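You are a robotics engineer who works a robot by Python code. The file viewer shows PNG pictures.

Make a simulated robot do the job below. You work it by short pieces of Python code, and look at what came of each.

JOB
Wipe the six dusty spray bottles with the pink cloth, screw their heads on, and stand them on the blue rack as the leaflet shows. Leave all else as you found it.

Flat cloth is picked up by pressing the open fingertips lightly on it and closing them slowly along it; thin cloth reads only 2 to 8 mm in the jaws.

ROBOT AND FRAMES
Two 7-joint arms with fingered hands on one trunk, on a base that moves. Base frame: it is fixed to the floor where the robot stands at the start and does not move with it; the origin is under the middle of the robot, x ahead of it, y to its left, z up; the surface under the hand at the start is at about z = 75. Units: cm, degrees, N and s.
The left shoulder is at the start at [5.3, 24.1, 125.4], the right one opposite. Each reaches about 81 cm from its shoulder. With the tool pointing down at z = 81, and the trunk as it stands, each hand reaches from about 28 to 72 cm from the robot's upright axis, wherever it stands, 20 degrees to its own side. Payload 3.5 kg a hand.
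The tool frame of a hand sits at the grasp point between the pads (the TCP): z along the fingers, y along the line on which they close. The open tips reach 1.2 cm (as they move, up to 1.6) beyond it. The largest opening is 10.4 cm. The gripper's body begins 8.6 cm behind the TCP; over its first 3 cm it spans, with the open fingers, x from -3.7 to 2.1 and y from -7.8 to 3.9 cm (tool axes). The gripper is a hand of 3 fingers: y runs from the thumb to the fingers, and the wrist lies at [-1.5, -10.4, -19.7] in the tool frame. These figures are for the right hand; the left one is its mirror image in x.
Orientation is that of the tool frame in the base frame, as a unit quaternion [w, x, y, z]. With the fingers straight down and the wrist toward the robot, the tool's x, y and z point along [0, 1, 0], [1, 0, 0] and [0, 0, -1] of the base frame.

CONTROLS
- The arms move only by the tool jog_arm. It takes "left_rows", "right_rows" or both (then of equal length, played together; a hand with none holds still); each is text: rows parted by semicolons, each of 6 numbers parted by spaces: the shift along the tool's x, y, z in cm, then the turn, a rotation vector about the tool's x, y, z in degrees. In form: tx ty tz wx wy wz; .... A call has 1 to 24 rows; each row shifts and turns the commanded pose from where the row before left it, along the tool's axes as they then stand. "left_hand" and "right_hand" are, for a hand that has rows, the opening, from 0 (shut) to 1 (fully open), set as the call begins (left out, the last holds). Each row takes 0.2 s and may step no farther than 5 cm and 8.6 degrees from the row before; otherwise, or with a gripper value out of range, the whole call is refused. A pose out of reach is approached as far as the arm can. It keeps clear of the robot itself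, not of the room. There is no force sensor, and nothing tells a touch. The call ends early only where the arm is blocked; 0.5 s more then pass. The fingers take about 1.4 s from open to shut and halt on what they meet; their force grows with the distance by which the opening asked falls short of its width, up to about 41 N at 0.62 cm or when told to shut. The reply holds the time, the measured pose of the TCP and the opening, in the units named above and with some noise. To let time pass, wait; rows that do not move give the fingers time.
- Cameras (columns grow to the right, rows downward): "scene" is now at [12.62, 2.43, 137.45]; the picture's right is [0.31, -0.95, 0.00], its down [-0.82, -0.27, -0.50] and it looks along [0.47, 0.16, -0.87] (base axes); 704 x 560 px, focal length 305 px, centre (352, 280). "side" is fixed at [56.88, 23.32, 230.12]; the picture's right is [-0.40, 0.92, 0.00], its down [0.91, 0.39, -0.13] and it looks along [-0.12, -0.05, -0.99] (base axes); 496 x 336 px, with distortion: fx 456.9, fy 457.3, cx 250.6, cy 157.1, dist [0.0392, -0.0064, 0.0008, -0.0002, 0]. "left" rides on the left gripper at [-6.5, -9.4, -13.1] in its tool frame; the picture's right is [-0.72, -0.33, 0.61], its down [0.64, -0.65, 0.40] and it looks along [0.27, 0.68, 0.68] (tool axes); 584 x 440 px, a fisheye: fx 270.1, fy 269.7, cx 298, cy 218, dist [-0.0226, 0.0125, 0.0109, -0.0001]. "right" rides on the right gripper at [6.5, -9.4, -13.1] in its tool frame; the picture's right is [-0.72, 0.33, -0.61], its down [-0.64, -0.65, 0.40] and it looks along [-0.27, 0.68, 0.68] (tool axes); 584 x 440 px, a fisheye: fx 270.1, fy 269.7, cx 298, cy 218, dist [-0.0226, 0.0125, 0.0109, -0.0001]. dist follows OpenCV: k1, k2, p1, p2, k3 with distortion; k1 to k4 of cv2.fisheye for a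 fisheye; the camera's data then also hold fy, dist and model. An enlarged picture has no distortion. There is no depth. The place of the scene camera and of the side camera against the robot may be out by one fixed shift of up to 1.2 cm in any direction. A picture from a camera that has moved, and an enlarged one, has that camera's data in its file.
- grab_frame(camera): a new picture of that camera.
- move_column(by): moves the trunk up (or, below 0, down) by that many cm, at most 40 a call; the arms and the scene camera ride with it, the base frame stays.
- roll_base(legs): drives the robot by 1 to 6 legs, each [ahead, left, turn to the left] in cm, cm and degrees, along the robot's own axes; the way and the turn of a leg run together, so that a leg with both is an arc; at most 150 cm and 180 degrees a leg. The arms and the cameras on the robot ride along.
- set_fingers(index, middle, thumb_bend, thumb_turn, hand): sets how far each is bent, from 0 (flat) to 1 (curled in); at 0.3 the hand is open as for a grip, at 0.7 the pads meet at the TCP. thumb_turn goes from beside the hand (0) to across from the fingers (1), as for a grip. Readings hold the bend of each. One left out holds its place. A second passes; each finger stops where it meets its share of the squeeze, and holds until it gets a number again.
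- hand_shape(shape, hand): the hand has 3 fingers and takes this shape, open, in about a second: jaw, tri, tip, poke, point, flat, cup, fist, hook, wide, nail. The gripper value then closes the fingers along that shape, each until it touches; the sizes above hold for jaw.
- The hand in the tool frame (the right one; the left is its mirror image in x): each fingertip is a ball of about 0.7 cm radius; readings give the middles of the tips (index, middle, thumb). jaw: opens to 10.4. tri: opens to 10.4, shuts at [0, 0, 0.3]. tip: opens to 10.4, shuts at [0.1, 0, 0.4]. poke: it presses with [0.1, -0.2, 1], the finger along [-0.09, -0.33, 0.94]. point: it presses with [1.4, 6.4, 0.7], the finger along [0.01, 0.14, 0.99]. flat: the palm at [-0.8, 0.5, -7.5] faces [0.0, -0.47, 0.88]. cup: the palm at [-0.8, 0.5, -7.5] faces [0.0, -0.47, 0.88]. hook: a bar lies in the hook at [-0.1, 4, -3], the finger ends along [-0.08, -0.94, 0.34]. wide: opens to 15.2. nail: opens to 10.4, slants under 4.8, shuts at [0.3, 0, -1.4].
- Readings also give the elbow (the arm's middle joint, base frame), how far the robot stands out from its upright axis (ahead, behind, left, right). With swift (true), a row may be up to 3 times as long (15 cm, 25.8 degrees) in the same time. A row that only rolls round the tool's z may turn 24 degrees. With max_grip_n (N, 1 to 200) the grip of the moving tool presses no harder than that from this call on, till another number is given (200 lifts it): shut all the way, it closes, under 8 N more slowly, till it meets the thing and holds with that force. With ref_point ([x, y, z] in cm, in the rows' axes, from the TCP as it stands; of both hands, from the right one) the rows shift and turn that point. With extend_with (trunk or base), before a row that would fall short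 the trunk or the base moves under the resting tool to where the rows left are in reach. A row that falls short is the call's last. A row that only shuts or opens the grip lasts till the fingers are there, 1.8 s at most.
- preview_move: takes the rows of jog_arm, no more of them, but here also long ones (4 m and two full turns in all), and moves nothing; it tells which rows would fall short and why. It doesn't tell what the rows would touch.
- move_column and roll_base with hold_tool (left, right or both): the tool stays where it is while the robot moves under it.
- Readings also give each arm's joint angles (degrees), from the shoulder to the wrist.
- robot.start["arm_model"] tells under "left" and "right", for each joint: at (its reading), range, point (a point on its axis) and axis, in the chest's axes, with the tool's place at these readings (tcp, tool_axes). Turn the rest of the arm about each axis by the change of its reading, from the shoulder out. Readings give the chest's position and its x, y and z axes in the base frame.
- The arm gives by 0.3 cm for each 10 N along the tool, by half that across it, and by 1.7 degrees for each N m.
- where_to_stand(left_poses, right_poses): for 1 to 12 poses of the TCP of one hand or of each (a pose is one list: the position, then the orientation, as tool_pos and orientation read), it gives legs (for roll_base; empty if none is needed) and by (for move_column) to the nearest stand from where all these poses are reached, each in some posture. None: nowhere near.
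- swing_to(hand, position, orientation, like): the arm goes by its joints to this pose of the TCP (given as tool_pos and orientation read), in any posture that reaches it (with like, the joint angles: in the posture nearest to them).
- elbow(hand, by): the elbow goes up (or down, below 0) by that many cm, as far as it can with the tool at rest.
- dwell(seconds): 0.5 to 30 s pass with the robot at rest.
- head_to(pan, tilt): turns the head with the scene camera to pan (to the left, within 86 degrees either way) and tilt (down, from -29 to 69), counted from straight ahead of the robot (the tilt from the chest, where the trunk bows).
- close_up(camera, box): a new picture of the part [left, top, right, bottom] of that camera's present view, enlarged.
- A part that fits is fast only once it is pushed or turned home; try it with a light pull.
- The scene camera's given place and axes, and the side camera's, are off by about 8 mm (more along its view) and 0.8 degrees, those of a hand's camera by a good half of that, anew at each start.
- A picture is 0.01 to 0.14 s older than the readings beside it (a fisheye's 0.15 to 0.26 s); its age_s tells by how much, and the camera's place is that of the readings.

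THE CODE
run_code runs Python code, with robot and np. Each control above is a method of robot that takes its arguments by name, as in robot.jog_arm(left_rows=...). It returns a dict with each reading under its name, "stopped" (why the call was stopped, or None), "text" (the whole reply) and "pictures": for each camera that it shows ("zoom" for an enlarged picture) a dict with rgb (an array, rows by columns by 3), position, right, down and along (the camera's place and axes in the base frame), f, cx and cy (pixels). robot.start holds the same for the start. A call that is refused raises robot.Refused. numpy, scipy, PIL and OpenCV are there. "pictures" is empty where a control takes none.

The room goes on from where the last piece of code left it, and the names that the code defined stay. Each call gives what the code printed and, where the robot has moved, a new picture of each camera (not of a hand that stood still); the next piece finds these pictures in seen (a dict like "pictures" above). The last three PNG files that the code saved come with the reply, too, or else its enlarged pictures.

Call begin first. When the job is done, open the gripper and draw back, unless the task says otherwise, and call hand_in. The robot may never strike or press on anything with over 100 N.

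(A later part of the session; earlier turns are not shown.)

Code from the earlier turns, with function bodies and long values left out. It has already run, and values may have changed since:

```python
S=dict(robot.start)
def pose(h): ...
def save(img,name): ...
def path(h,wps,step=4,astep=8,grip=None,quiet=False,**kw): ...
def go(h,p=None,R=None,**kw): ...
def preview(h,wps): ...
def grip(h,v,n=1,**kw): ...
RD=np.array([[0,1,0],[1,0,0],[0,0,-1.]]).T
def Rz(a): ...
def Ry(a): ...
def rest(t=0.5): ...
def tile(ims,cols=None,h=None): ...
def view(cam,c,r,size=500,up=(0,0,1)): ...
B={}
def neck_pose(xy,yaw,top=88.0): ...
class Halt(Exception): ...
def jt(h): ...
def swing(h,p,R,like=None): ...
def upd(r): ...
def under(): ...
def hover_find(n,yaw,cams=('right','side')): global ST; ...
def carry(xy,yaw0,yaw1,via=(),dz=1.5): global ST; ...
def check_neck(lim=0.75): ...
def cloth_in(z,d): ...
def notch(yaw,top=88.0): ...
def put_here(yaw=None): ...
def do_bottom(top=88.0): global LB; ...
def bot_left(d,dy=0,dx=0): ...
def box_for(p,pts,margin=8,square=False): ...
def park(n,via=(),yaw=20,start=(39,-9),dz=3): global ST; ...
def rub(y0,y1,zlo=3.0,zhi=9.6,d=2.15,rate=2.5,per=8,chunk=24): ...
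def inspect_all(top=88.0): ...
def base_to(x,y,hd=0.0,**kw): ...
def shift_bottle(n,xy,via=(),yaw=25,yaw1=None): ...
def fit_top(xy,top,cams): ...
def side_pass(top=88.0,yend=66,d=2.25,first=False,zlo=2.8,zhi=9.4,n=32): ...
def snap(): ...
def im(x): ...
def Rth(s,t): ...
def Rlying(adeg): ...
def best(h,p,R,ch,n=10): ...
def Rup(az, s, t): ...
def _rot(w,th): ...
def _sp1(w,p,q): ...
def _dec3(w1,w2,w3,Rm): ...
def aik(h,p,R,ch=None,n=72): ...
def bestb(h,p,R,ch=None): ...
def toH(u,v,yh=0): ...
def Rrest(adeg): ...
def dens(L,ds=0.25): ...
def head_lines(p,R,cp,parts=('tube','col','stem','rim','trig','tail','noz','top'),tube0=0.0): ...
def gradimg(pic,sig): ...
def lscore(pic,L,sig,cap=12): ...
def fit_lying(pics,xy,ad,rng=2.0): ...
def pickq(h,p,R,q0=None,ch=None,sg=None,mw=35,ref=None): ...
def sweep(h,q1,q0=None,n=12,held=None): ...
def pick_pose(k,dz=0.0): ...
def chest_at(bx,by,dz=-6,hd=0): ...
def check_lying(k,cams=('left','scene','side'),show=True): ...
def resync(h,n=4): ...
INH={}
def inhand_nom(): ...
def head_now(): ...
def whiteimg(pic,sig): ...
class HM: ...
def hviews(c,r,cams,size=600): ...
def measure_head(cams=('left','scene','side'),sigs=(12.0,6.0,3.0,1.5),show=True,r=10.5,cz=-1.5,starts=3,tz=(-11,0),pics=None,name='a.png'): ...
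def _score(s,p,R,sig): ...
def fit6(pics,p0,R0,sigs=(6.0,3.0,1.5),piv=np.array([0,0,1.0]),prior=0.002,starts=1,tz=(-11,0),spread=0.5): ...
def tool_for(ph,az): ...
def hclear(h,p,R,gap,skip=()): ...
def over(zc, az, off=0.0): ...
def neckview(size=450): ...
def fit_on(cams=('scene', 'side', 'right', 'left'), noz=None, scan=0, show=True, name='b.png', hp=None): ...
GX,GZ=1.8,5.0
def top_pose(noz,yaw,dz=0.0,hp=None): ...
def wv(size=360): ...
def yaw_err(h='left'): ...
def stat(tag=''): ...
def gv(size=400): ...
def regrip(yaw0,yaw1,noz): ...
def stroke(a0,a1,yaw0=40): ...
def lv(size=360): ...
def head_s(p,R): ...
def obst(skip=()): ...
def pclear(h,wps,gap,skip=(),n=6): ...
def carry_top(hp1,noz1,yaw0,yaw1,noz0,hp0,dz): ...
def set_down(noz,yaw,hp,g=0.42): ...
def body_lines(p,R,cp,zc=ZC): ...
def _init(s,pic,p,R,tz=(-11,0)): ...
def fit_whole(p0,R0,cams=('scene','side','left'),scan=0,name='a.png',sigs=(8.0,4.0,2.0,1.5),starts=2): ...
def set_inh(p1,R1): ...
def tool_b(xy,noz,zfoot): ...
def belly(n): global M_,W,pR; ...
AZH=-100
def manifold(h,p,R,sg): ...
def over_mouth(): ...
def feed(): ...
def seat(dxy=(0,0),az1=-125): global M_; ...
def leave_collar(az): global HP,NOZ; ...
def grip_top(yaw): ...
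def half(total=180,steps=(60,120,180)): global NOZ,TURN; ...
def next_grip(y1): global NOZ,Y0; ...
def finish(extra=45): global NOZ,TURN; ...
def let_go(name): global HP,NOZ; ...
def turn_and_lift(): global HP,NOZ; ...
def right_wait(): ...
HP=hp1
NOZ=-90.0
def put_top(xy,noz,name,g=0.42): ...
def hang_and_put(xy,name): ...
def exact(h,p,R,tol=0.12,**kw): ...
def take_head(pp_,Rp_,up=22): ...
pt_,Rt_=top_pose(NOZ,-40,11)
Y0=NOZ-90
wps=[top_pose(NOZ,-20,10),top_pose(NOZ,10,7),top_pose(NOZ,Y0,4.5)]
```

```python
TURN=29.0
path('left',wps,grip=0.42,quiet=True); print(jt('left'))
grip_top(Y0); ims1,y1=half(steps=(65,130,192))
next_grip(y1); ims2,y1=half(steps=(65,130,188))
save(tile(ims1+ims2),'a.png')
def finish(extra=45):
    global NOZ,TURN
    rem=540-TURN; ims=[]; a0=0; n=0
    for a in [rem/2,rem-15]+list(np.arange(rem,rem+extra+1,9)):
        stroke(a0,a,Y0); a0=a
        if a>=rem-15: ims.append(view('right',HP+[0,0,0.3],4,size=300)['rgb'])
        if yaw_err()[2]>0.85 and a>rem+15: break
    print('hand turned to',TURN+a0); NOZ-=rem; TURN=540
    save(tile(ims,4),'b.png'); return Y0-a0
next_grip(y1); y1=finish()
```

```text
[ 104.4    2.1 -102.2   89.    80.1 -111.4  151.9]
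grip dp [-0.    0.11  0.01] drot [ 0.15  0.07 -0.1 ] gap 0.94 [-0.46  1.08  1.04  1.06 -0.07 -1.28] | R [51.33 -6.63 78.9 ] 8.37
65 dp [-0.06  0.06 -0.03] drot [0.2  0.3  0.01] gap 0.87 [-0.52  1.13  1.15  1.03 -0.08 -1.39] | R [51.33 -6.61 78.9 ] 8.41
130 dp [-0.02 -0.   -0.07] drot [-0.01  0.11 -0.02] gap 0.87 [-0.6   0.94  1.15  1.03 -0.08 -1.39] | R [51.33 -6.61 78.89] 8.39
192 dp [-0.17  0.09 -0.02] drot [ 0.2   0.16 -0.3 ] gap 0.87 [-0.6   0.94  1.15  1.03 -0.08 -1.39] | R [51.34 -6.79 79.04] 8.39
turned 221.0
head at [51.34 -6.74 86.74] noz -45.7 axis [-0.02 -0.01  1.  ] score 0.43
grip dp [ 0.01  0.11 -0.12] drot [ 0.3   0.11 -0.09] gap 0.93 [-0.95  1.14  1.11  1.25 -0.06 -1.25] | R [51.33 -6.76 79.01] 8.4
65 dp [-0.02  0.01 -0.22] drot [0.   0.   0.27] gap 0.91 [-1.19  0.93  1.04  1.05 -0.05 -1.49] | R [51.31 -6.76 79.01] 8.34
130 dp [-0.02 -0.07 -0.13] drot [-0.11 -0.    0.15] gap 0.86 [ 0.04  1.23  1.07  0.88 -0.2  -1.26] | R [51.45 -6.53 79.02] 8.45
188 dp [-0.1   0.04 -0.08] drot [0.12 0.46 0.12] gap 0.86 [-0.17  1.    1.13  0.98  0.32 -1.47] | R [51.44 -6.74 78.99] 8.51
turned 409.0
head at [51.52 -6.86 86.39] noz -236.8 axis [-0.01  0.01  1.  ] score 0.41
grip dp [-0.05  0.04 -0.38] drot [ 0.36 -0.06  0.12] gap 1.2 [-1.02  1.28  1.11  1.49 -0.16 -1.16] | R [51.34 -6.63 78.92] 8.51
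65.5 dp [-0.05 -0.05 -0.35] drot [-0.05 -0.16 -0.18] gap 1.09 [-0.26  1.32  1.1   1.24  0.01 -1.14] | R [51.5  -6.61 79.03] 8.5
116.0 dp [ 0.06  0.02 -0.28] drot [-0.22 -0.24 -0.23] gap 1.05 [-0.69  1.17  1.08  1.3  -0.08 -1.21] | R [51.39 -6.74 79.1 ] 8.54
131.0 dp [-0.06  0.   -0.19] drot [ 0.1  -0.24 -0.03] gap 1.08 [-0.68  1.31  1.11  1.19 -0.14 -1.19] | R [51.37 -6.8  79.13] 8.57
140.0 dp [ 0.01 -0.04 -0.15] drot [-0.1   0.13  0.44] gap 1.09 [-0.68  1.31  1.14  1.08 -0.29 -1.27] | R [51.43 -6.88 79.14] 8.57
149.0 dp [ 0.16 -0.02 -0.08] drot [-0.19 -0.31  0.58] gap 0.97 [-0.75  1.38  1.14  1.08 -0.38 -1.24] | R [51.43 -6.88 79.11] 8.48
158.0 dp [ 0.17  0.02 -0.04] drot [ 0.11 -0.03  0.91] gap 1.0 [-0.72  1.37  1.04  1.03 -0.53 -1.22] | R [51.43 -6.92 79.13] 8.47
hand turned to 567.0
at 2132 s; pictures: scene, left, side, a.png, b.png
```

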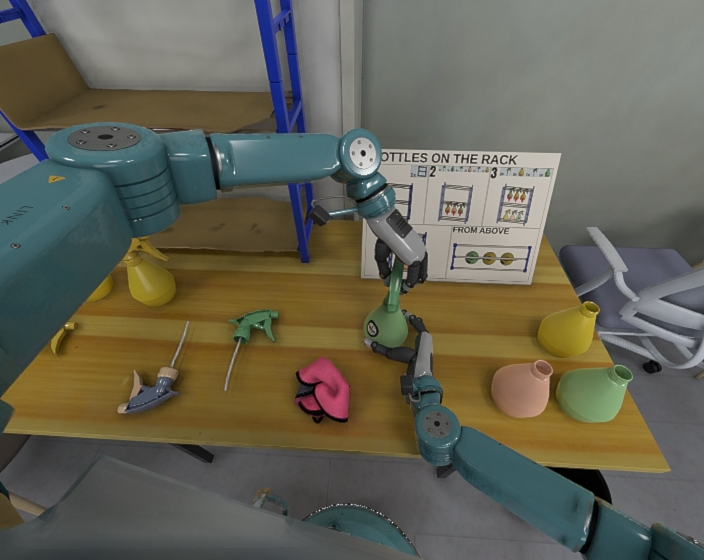

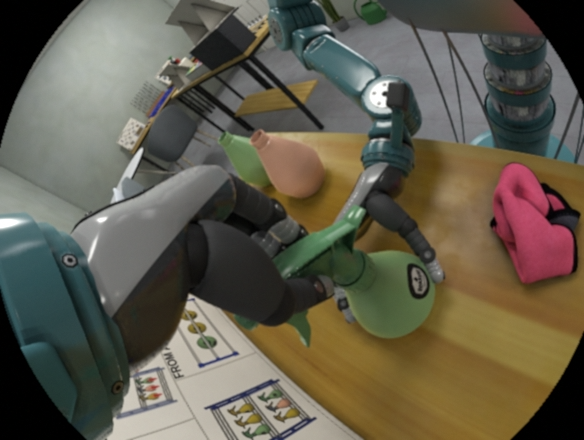

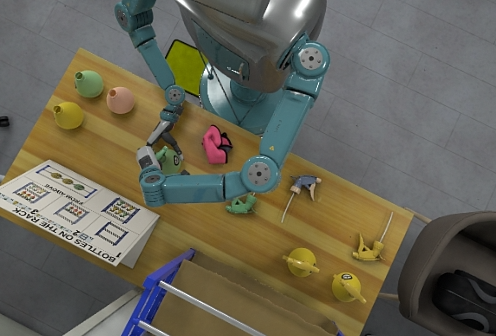

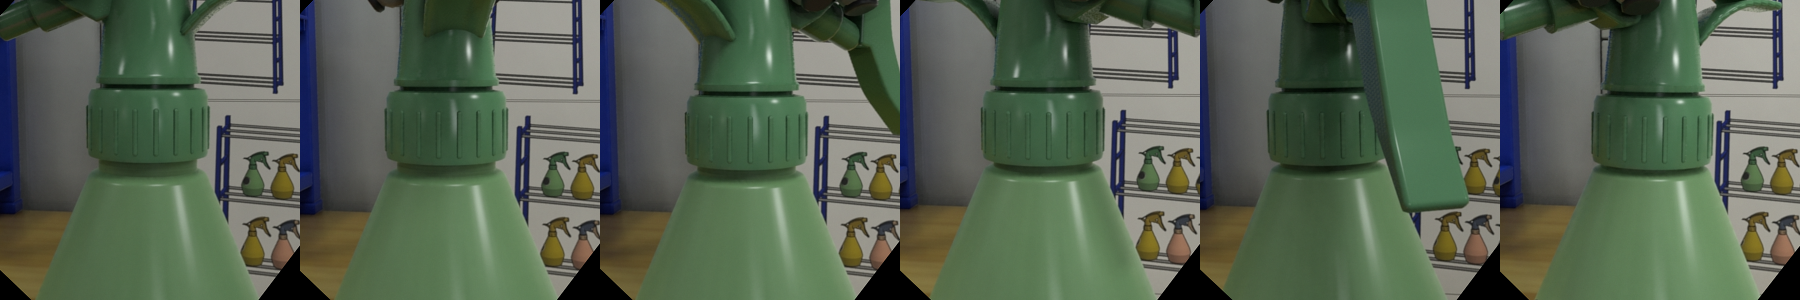

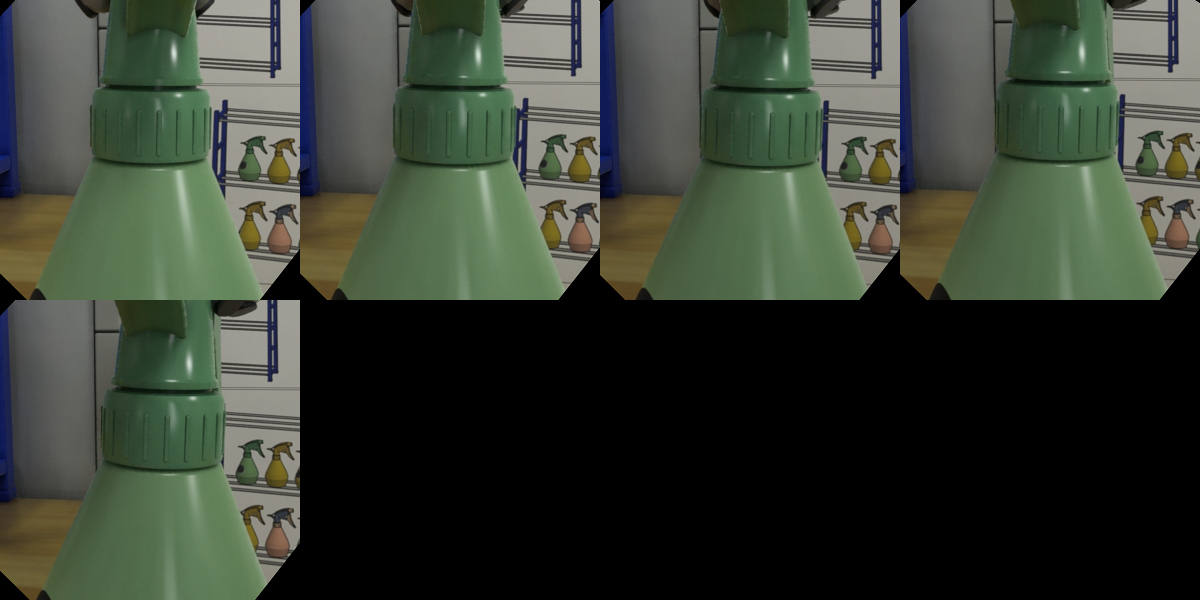

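```python
NOZ+=131; stroke(158,169,Y0); NOZ-=131
let_go('G1')
```

```text
169 dp [ 0.08 -0.01  0.1 ] drot [-0.05 -0.11  0.96] gap 1.15 [-0.17  1.51  1.17  0.83 -0.57 -1.17] | R [51.4  -7.05 79.1 ] 8.47
collar [51.03 -6.64 87.04] foot [51.19 -6.71 75.55] noz -5.6 tilt [-0.83  0.35] score 0.55
at 2143 s; pictures: scene, right, left, side, a.png, b.png
```

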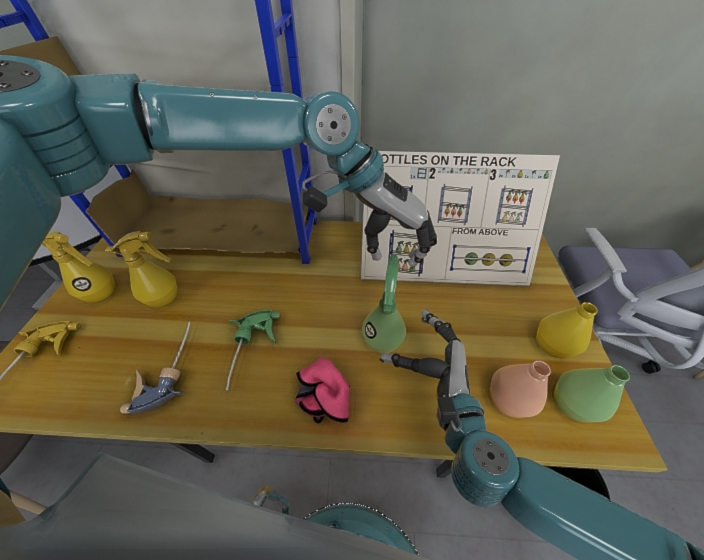

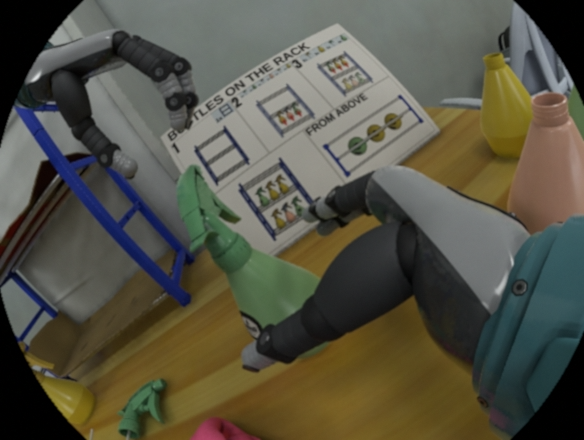

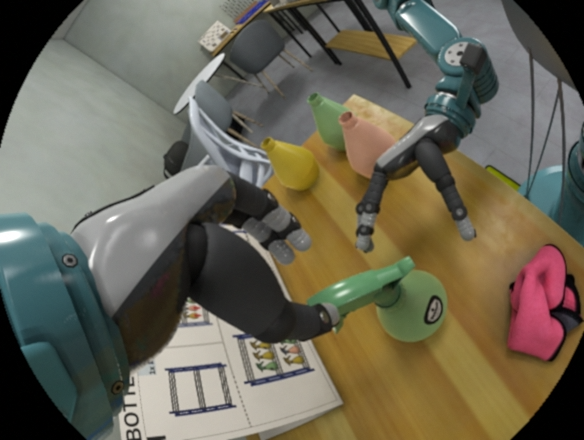

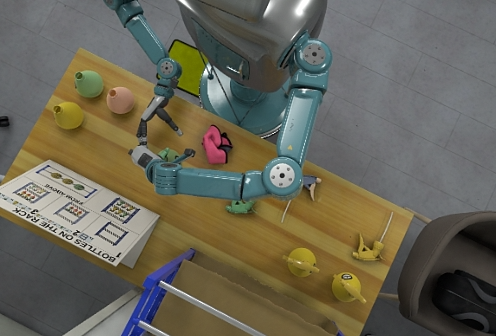

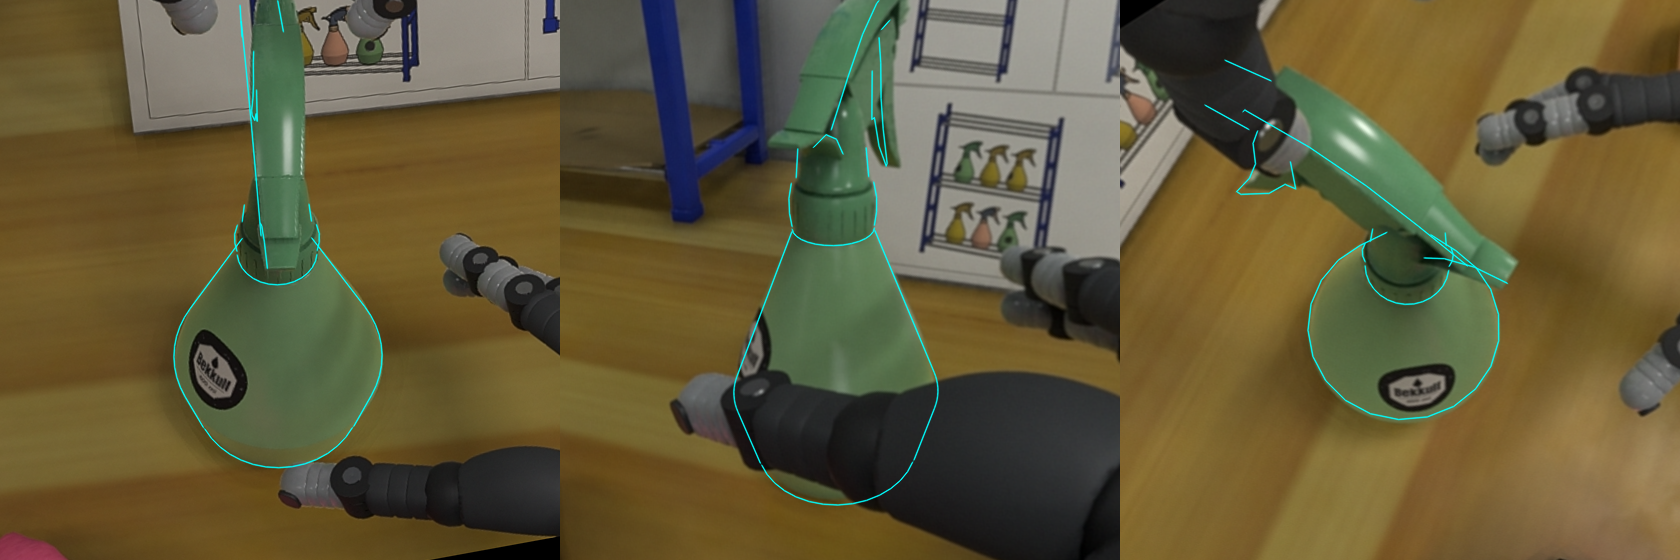

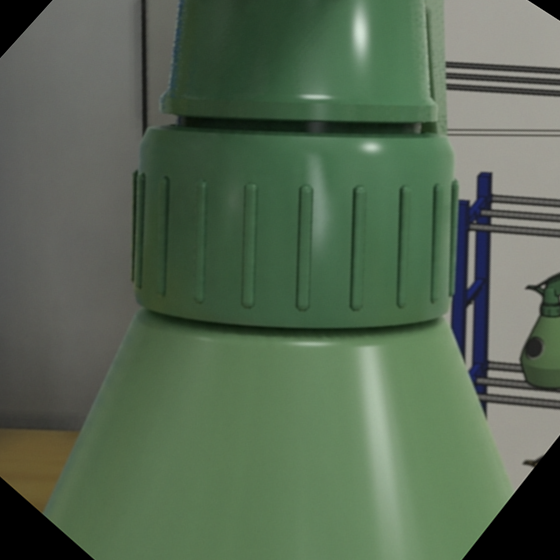

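```python
NOZ=-8.0; HP=np.array([51.15,-6.7,86.5])
y=turn_and_lift()
hp1=np.array([62,16,86.5]); carry_top(hp1,-90,y,0,NOZ,HP,6.0); HP=hp1; NOZ=-90.0
path('left',[top_pose(-90,0,6,np.array([66,31,86.5])),top_pose(-90,0,3,np.array([66,31.5,86.5]))],step=3,quiet=True); stat('carry'); print(jt('left'))
def hang_and_put(xy,name):
    rest(1.0); pl,Rl=pose('left'); p1,R1,a=fit_whole(pl+[0,GX,-GZ-0.1],Rz(-90),scan=21,name='b.png',starts=3)
    if np.abs(R1[:2,2]).max()>0.15: raise Halt('hangs askew')
    set_inh(p1,R1); put_top(xy,(a-90)/2 if abs(a+90)>8 else -90,name) if False else put_top(xy,a if abs(a+90)>8 else -90,name)
hang_and_put((66,31.7),'G1')
right_wait()
pp_,Rp_=pick_pose('y1')
wps=[((58,36,101),Rz(20)@RD),((48,55,100),Rz(70)@RD),(pp_+[0,0,16],Rp_),(pp_+[0,0,7],Rp_)]
print(pclear('left',wps+[(pp_,Rp_)],4.8),preview('left',wps+[(pp_,Rp_)]))
```

```text
grip dp [-0.14 -0.08 -0.36] drot [ 0.23 -0.02  0.2 ] gap 1.1 [-0.76  1.19  1.04  1.34 -0.05 -1.23] | R [45.71 -9.86 86.08] 10.4
collar [53.57 -2.94 86.85] foot [53.86 -3.02 75.36] noz -61.2 tilt [-1.46  0.37] score 0.59
grip dp [ 0.06 -0.   -0.27] drot [0.12 0.2  0.01] gap 1.07 [-0.32  1.38  1.17  1.33 -0.03 -1.12] | R [45.71 -9.86 86.08] 10.4
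carry dp [-0.06  0.05 -0.13] drot [0.08 0.08 0.  ] gap 1.05 [-0.5   1.28  1.1   1.27  0.05 -1.08] | R [45.71 -9.85 86.08] 10.4
[ 115.4   72.2 -121.6  102.8   59.7  -51.    59.2]
collar [65.85 31.3  89.78] foot [65.67 31.21 78.28] noz -89.9 tilt [0.89 0.45] score 0.59
down [-0.05 -0.05 -0.04]
collar [65.85 31.68 86.72] foot [66.04 31.73 75.22] noz -88.7 tilt [-0.97 -0.21] score 0.59
swing right [ 76.4  55.1 -62.7 114.5  75.9 -67.4  11.3] err [-0.13 -0.06  0.01] 0.3 None
{'G1': 3.4, 'Y2': 3.7, 'Y3': 5.8} every row is in reach
left fingertips at the last pose, as now bent (base frame): [[49.7, 70.9, 76.2], [48.1, 71.0, 76.3], [48.9, 65.1, 76.3]]
at 2185 s; pictures: scene, right, left, side, b.png, a.png
```

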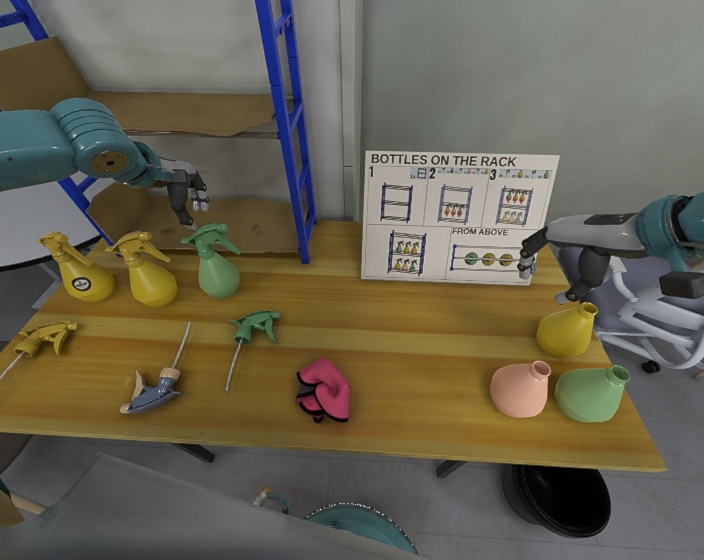

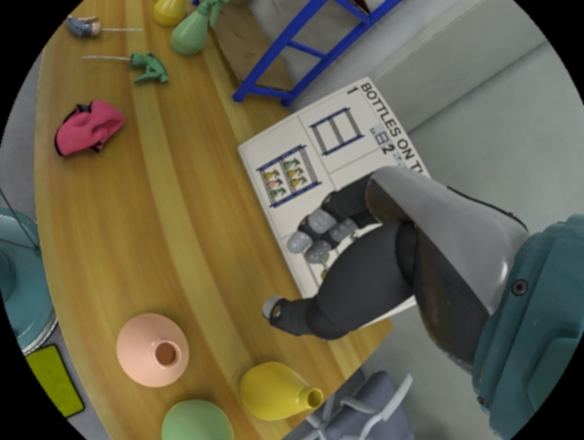

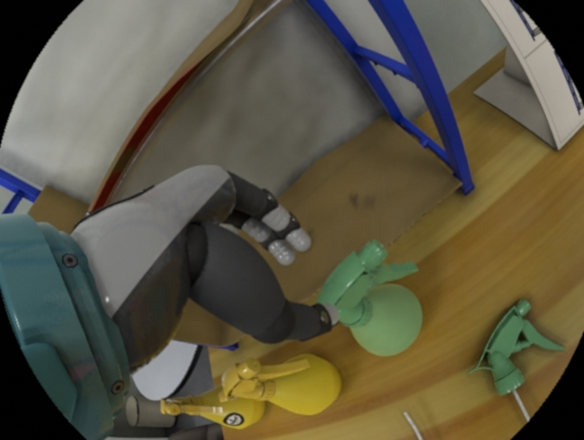

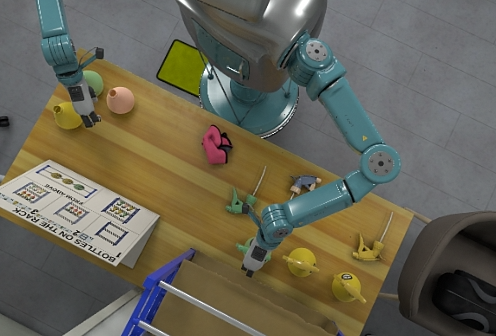

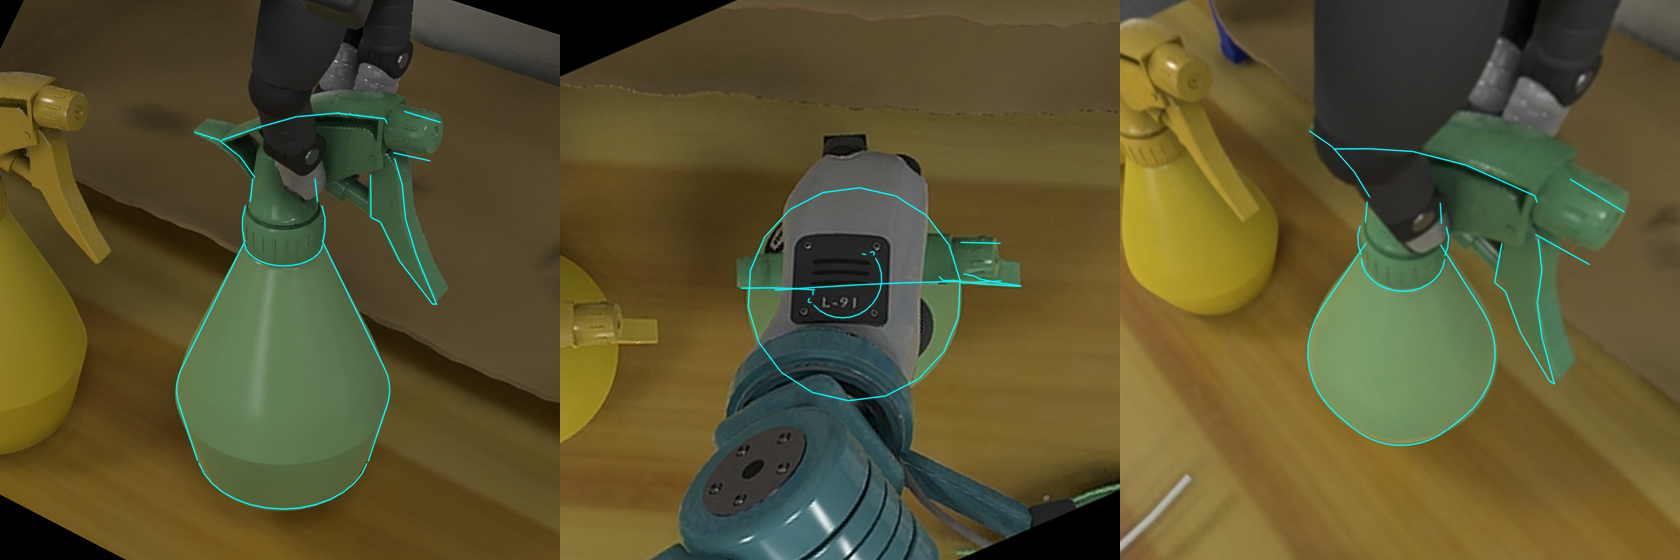

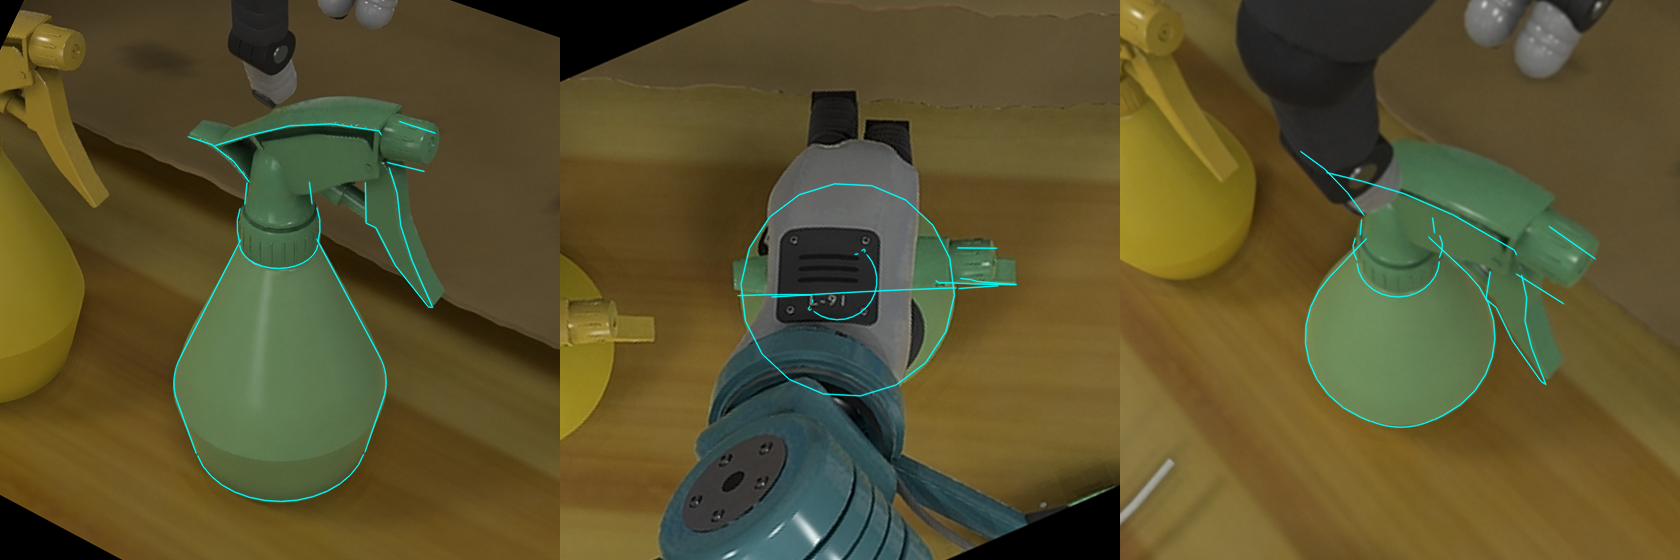

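```python
path('left',wps,grip=0.46); rest(); print(jt('left'),S['left_elbow'])
check_lying('y1')
```

```text
left at [49.   67.87 83.39] err [-0.01 -0.05 -0.11] ang 0.3 gap 4.74
[ 110.4   92.9 -136.1   75.3   55.9  -62.8  103.8] [24.69, 52.91, 117.71]
left [47.83 68.03] -2.8 0.51
scene [47.69 67.99] -3.0 0.51
side [47.66 67.96] -2.5 0.35
at 2189 s; pictures: scene, left, side, a.png
```

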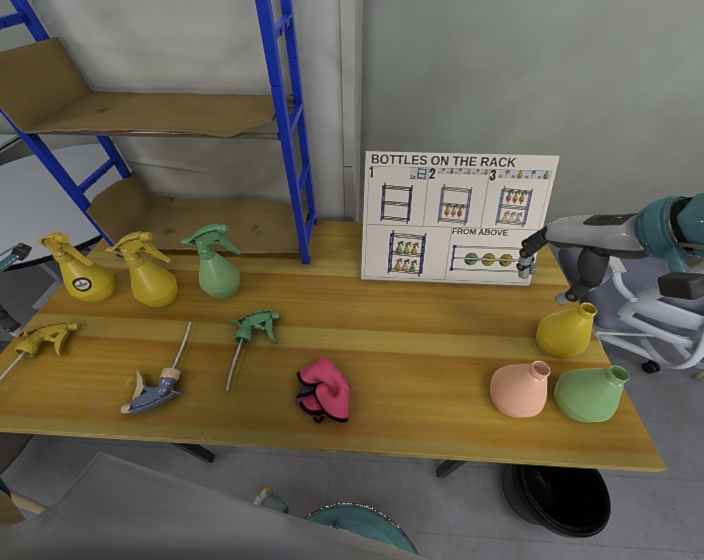

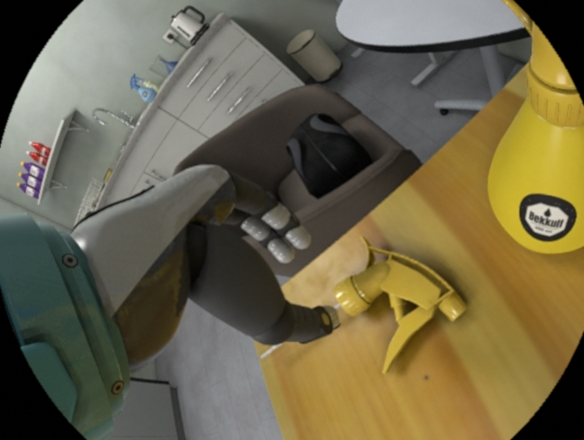

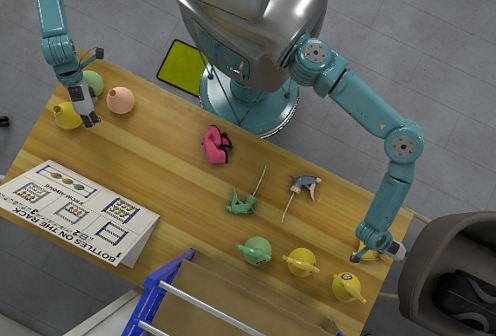

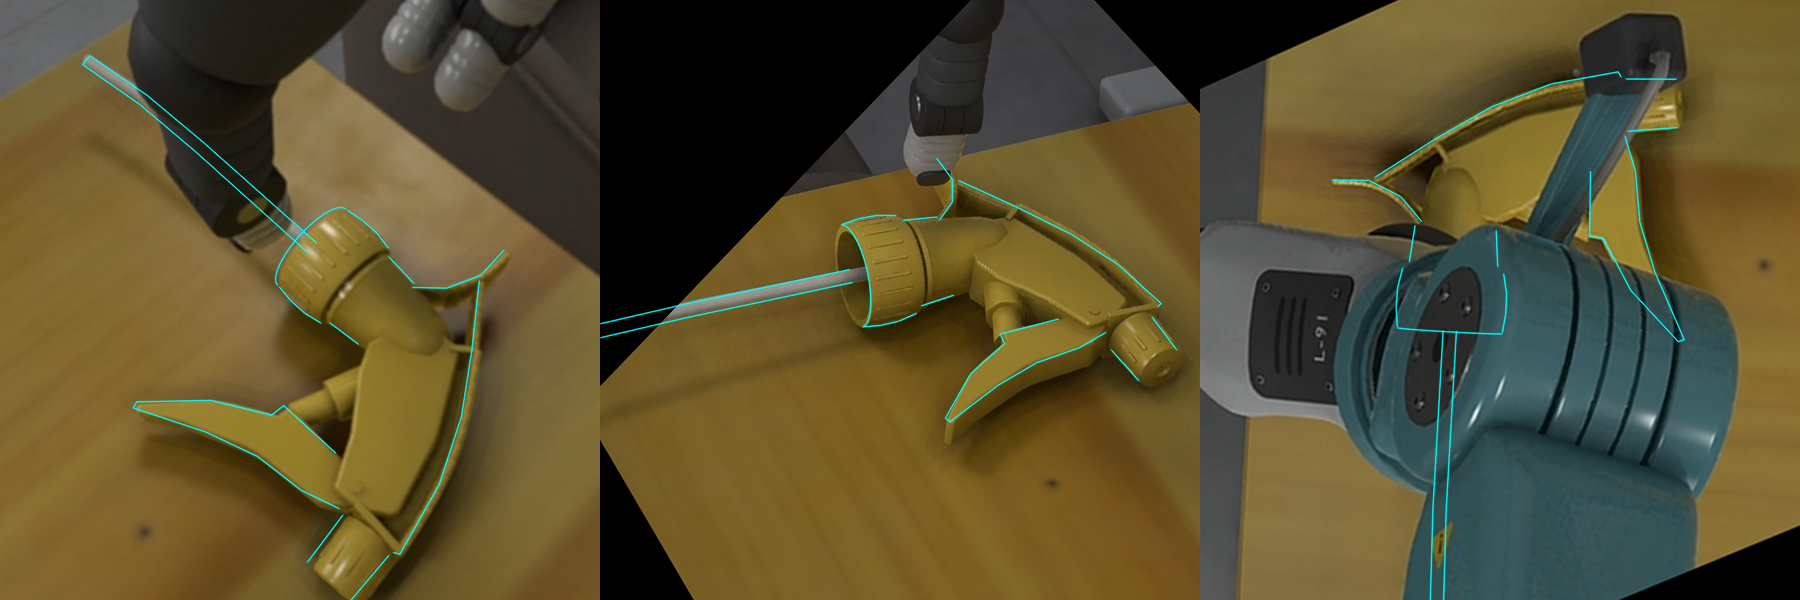

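```python
def take_head(pp_,Rp_,up=22):
    exact('left',pp_+[0,0,2.8],Rp_,tol=0.28,step=3); go('left',pp_+[0,0,0.25],Rp_,step=1); rest()
    grip('left',0.0,2,max_grip_n=15); rest(); print(S['left_finger_gap'],S['left_fingertips'])
    go('left',pp_+[0,0,3],Rp_,step=1,quiet=True); go('left',pp_+[0,0,up],Rp_,step=3,quiet=True); rest(); print(S['left_finger_gap'],S['left_fingertips'])
    INH['p'],INH['R']=inhand_nom(); INH['p']=np.array([1.5,-0.2,0.0]); INH['R']=INH['R']@Ry(-3)
take_head(pp_+[0.08,0,0],Rp_,up=14)
path('left',[((48,55,98),Rz(70)@RD),((52,36,99),Rz(25)@RD),((54,18,99),Rz(-10)@RD)]); rest(); print(jt('left'),S['left_elbow'])
pics=measure_head(starts=3)
r=robot.elbow(hand='left',by=-14); upd(r); print(jt('left'),S['left_elbow'])
print(preview('left',[tool_for((52,14,101),-105)]))
```

```text
left at [48.97 67.85 76.63] err [-0.12 -0.07 -0.12] ang 0.3 gap 4.74
2.55 [[-0.64, 1.74, 0.42], [1.21, 1.95, 0.4], [-0.11, -1.9, 0.34]]
2.54 [[-0.64, 1.74, 0.42], [1.09, 1.92, 0.43], [0.09, -2.02, 0.37]]
left at [54.01 17.96 98.75] err [ 0.01 -0.04 -0.25] ang 0.4 gap 2.52
[104.   72.4 -99.3 133.6  54.  -73.   72.5] [34.32, 47.7, 120.28]
in hand [ 1.19 -0.04 -0.21] rot from nominal [-5.3  -3.8  -1.35] moved [ 0.1  -0.33  0.21] score 0.91
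[ 42.   56.9 -26.  133.7  45.2 -97.1  52.6] [33.81, 44.06, 106.04]
every row is in reach
left fingertips at the last pose, as now bent (base frame): [[53.5, 13.3, 102.9], [53.6, 13.0, 101.2], [49.8, 14.1, 102.1]]
at 2204 s; pictures: scene, left, side, a.png
```

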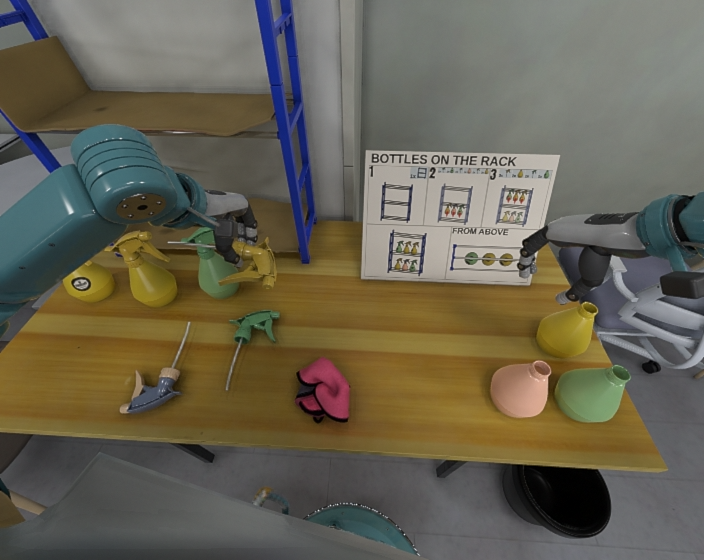

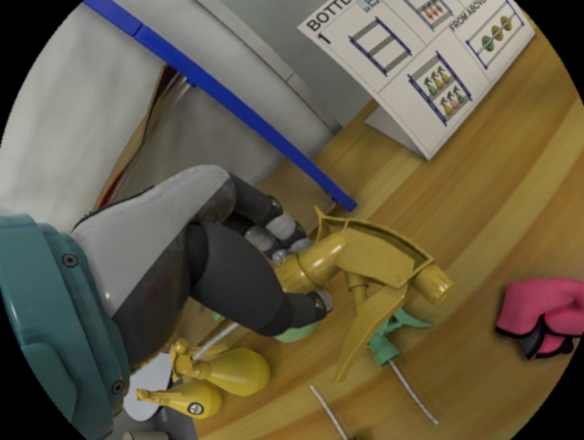

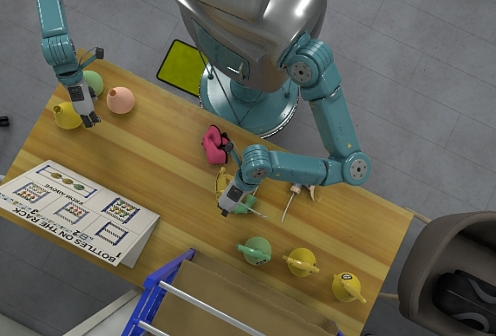

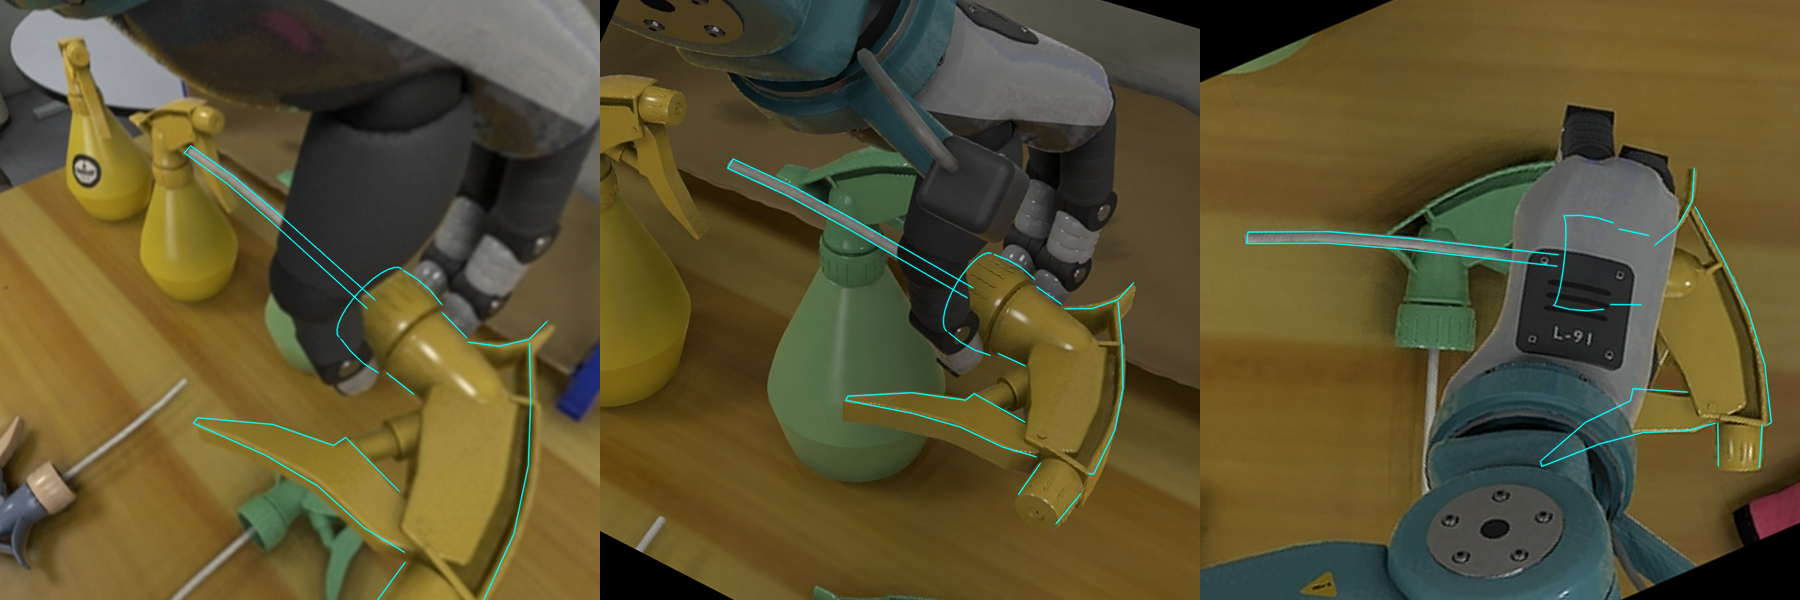

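```python
go('left',*tool_for((52,14,101),-105),quiet=True); print(jt('left'),S['left_elbow'])
print(preview('right',[neck_pose(B['Y1'],25),neck_pose((52,-6.5),25)]))
o_=shift_bottle('Y1',(52.3,-6.5),yaw=25); print(B['Y1'])
belly('Y1')
print(preview('left',[over(101,AZH,0.4),over(88,AZH),over(87,-135)]))
a=over_mouth()
```

```text
[  0.7  26.8  17.2 107.7 116.5 -57.7  15.4] [19.16, 37.42, 92.44]
every row is in reach
right fingertips at the last pose, as now bent (base frame): [[54.2, -4.6, 87.2], [55.0, -6.1, 87.2], [49.2, -7.5, 87.3]]
Y1 found [ 49.8  -43.65  88.  ] shift [-0.05  0.  ]
notch 2213.9 gap 1.96 tips [[0.79, 1.79, 0.4], [-1.03, 1.9, 0.43], [-0.34, -1.42, 0.41]] bend [0.61, 0.6, 0.68, 1.0] err [-0.09  0.03 -0.07]
Y1 now [52.15 -6.8  88.  ]
[52.15 -6.8  88.  ]
[ 43.25  31.2  -74.23 123.85 152.41  63.05 -27.57] 11.591419560447207 94.91319052014866
swing right [ 41.9  30.9 -72.7 124.  152.6  62.7 -28.8] err [ 0.01 -0.08 -0.03] 0.3 None
bottle [52.15 -6.75 88.  ]
right at [52.12 -6.77 78.95] err [-0.03  0.01 -0.05] ang 0.2 gap 10.13
8.34 [[0.58, 4.62, 0.36], [-1.1, 4.59, 0.43], [-0.04, -5.24, 0.3]] [ 31.1  18.6 -75.4  84.8 119.7  43.4   0.6]
rim [52.   -6.78 88.  ] low [51.95 -6.73 88.  ]
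every row is in reach
left fingertips at the last pose, as now bent (base frame): [[52.7, -8.2, 88.7], [52.7, -8.5, 87.2], [50.1, -5.6, 88.0]]
[ 11.8  12.8 -13.8 110.7  80.5 -31.1  30.6] [22.09, 28.28, 90.04]
in hand [ 1.39 -0.12 -0.35] rot from nominal [-5.79 -5.05 -1.76] moved [-0.05  0.13 -0.22] score 0.75
tip [51.67 -6.51 88.96] axis [ 0.02 -0.02  1.  ]
rim [52.   -6.72 88.  ] [52.   -6.78 88.  ]
at 2243 s; pictures: scene, right, left, side, f.png, b.png
```

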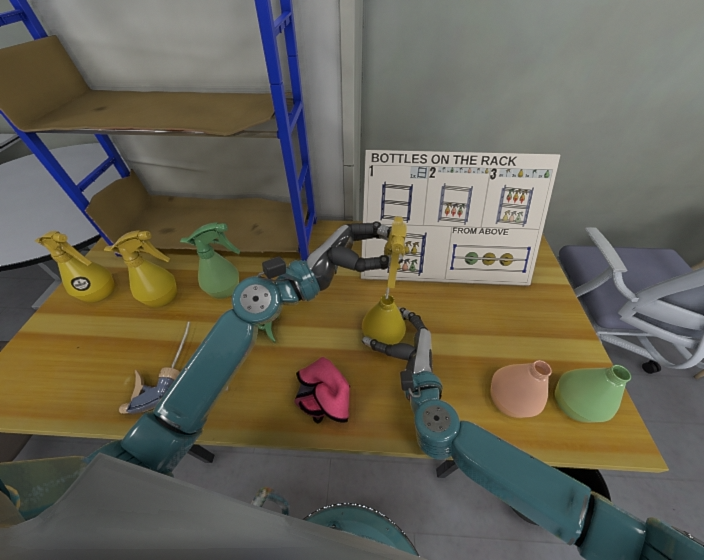

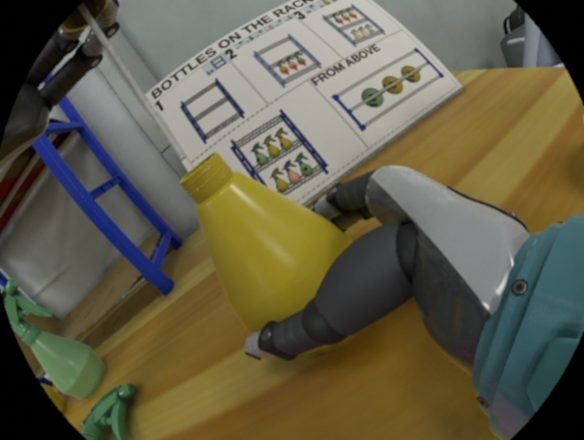

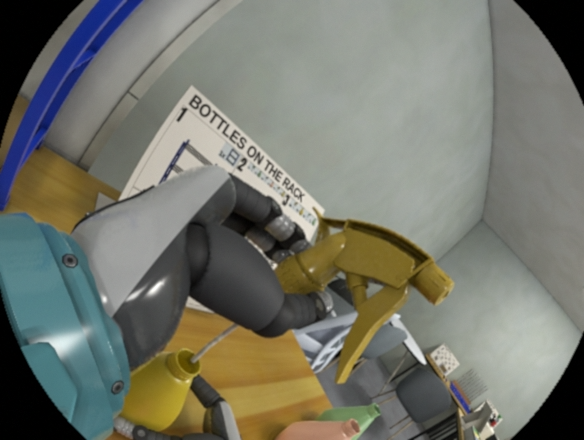

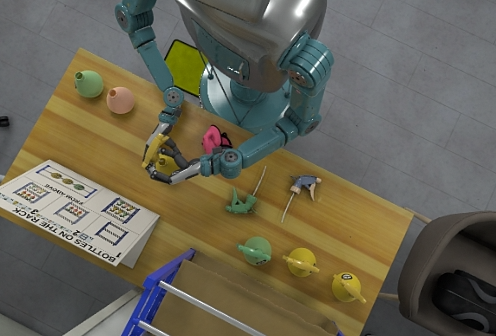

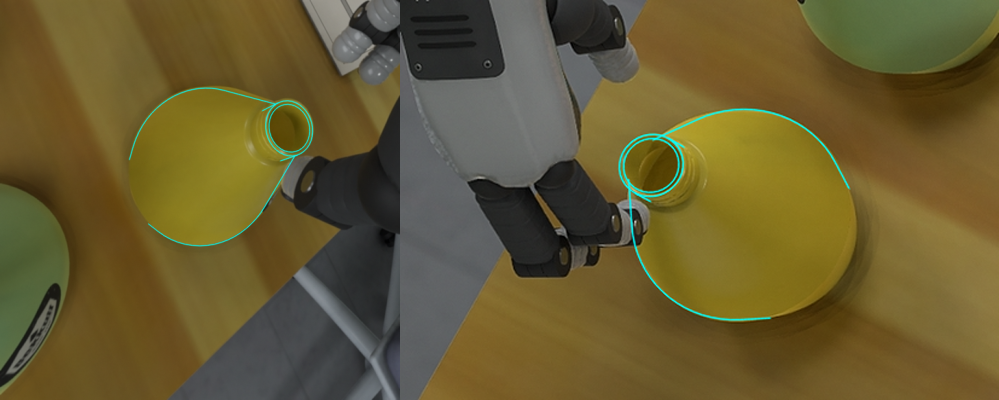

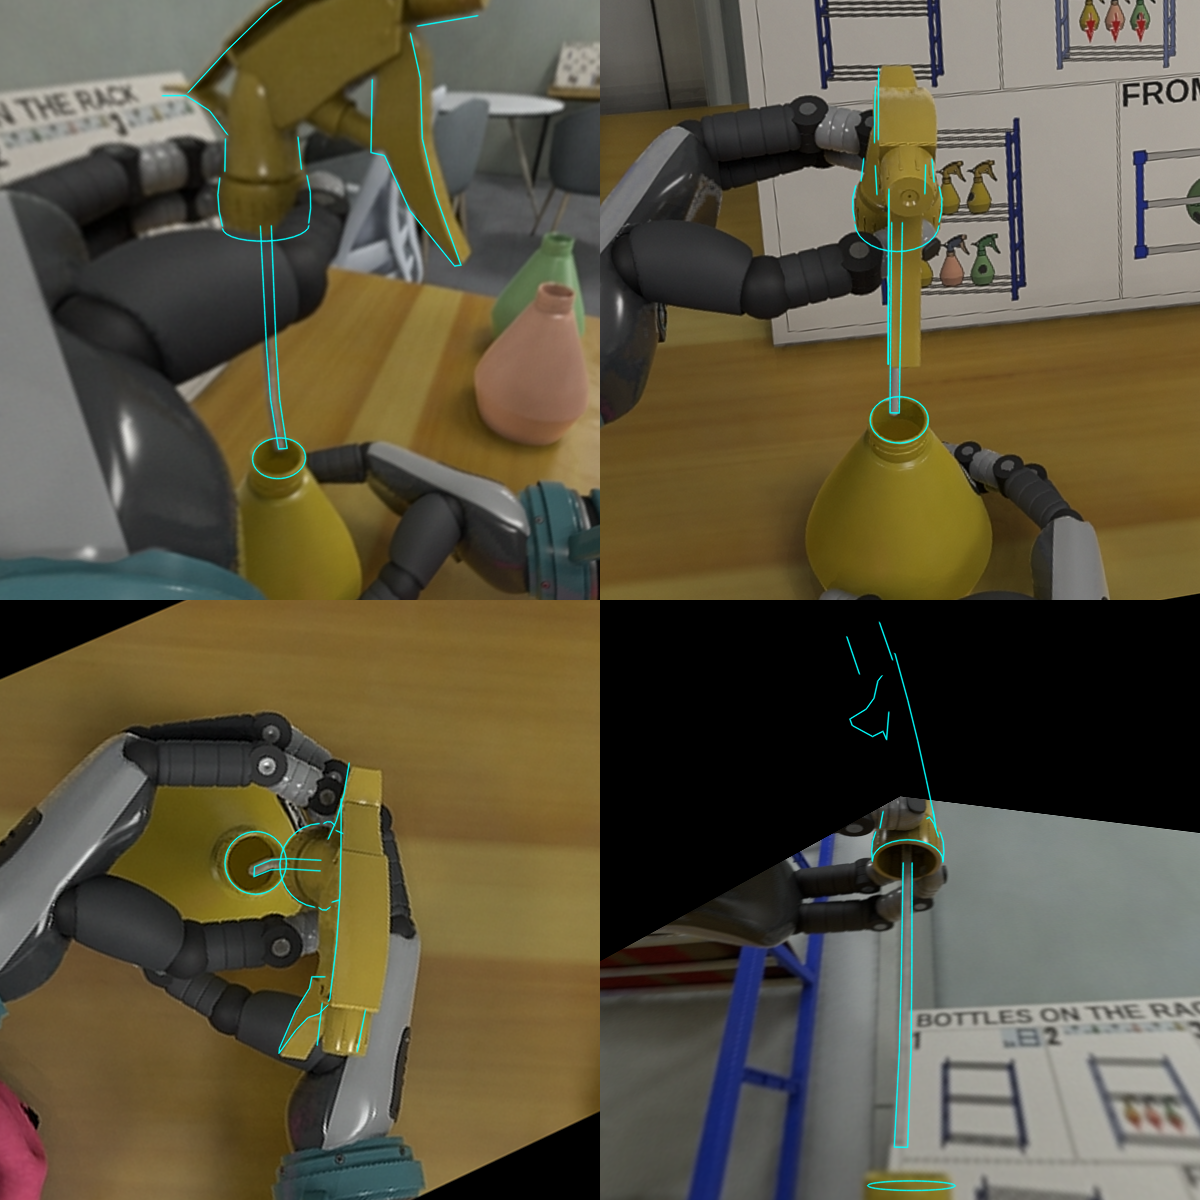

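```python
M_=np.array([52.0,-6.72,88.0]); feed()
```

```text
[  8.5   9.  -13.9  89.5 115.3 -33.7 -15.1] [20.14, 26.83, 89.4] [ 0.02  0.08 -0.24]
in hand [ 1.19 -0.08 -0.24] rot from nominal [-5.63 -4.07 -0.99] moved [ 0.01 -0.09  0.21] score 0.58
collar [52.01 -6.68 88.46] axis [-0. -0.  1.] mouth [52.   -6.72 88.  ]
at 2247 s; pictures: scene, left, side, b.png
```

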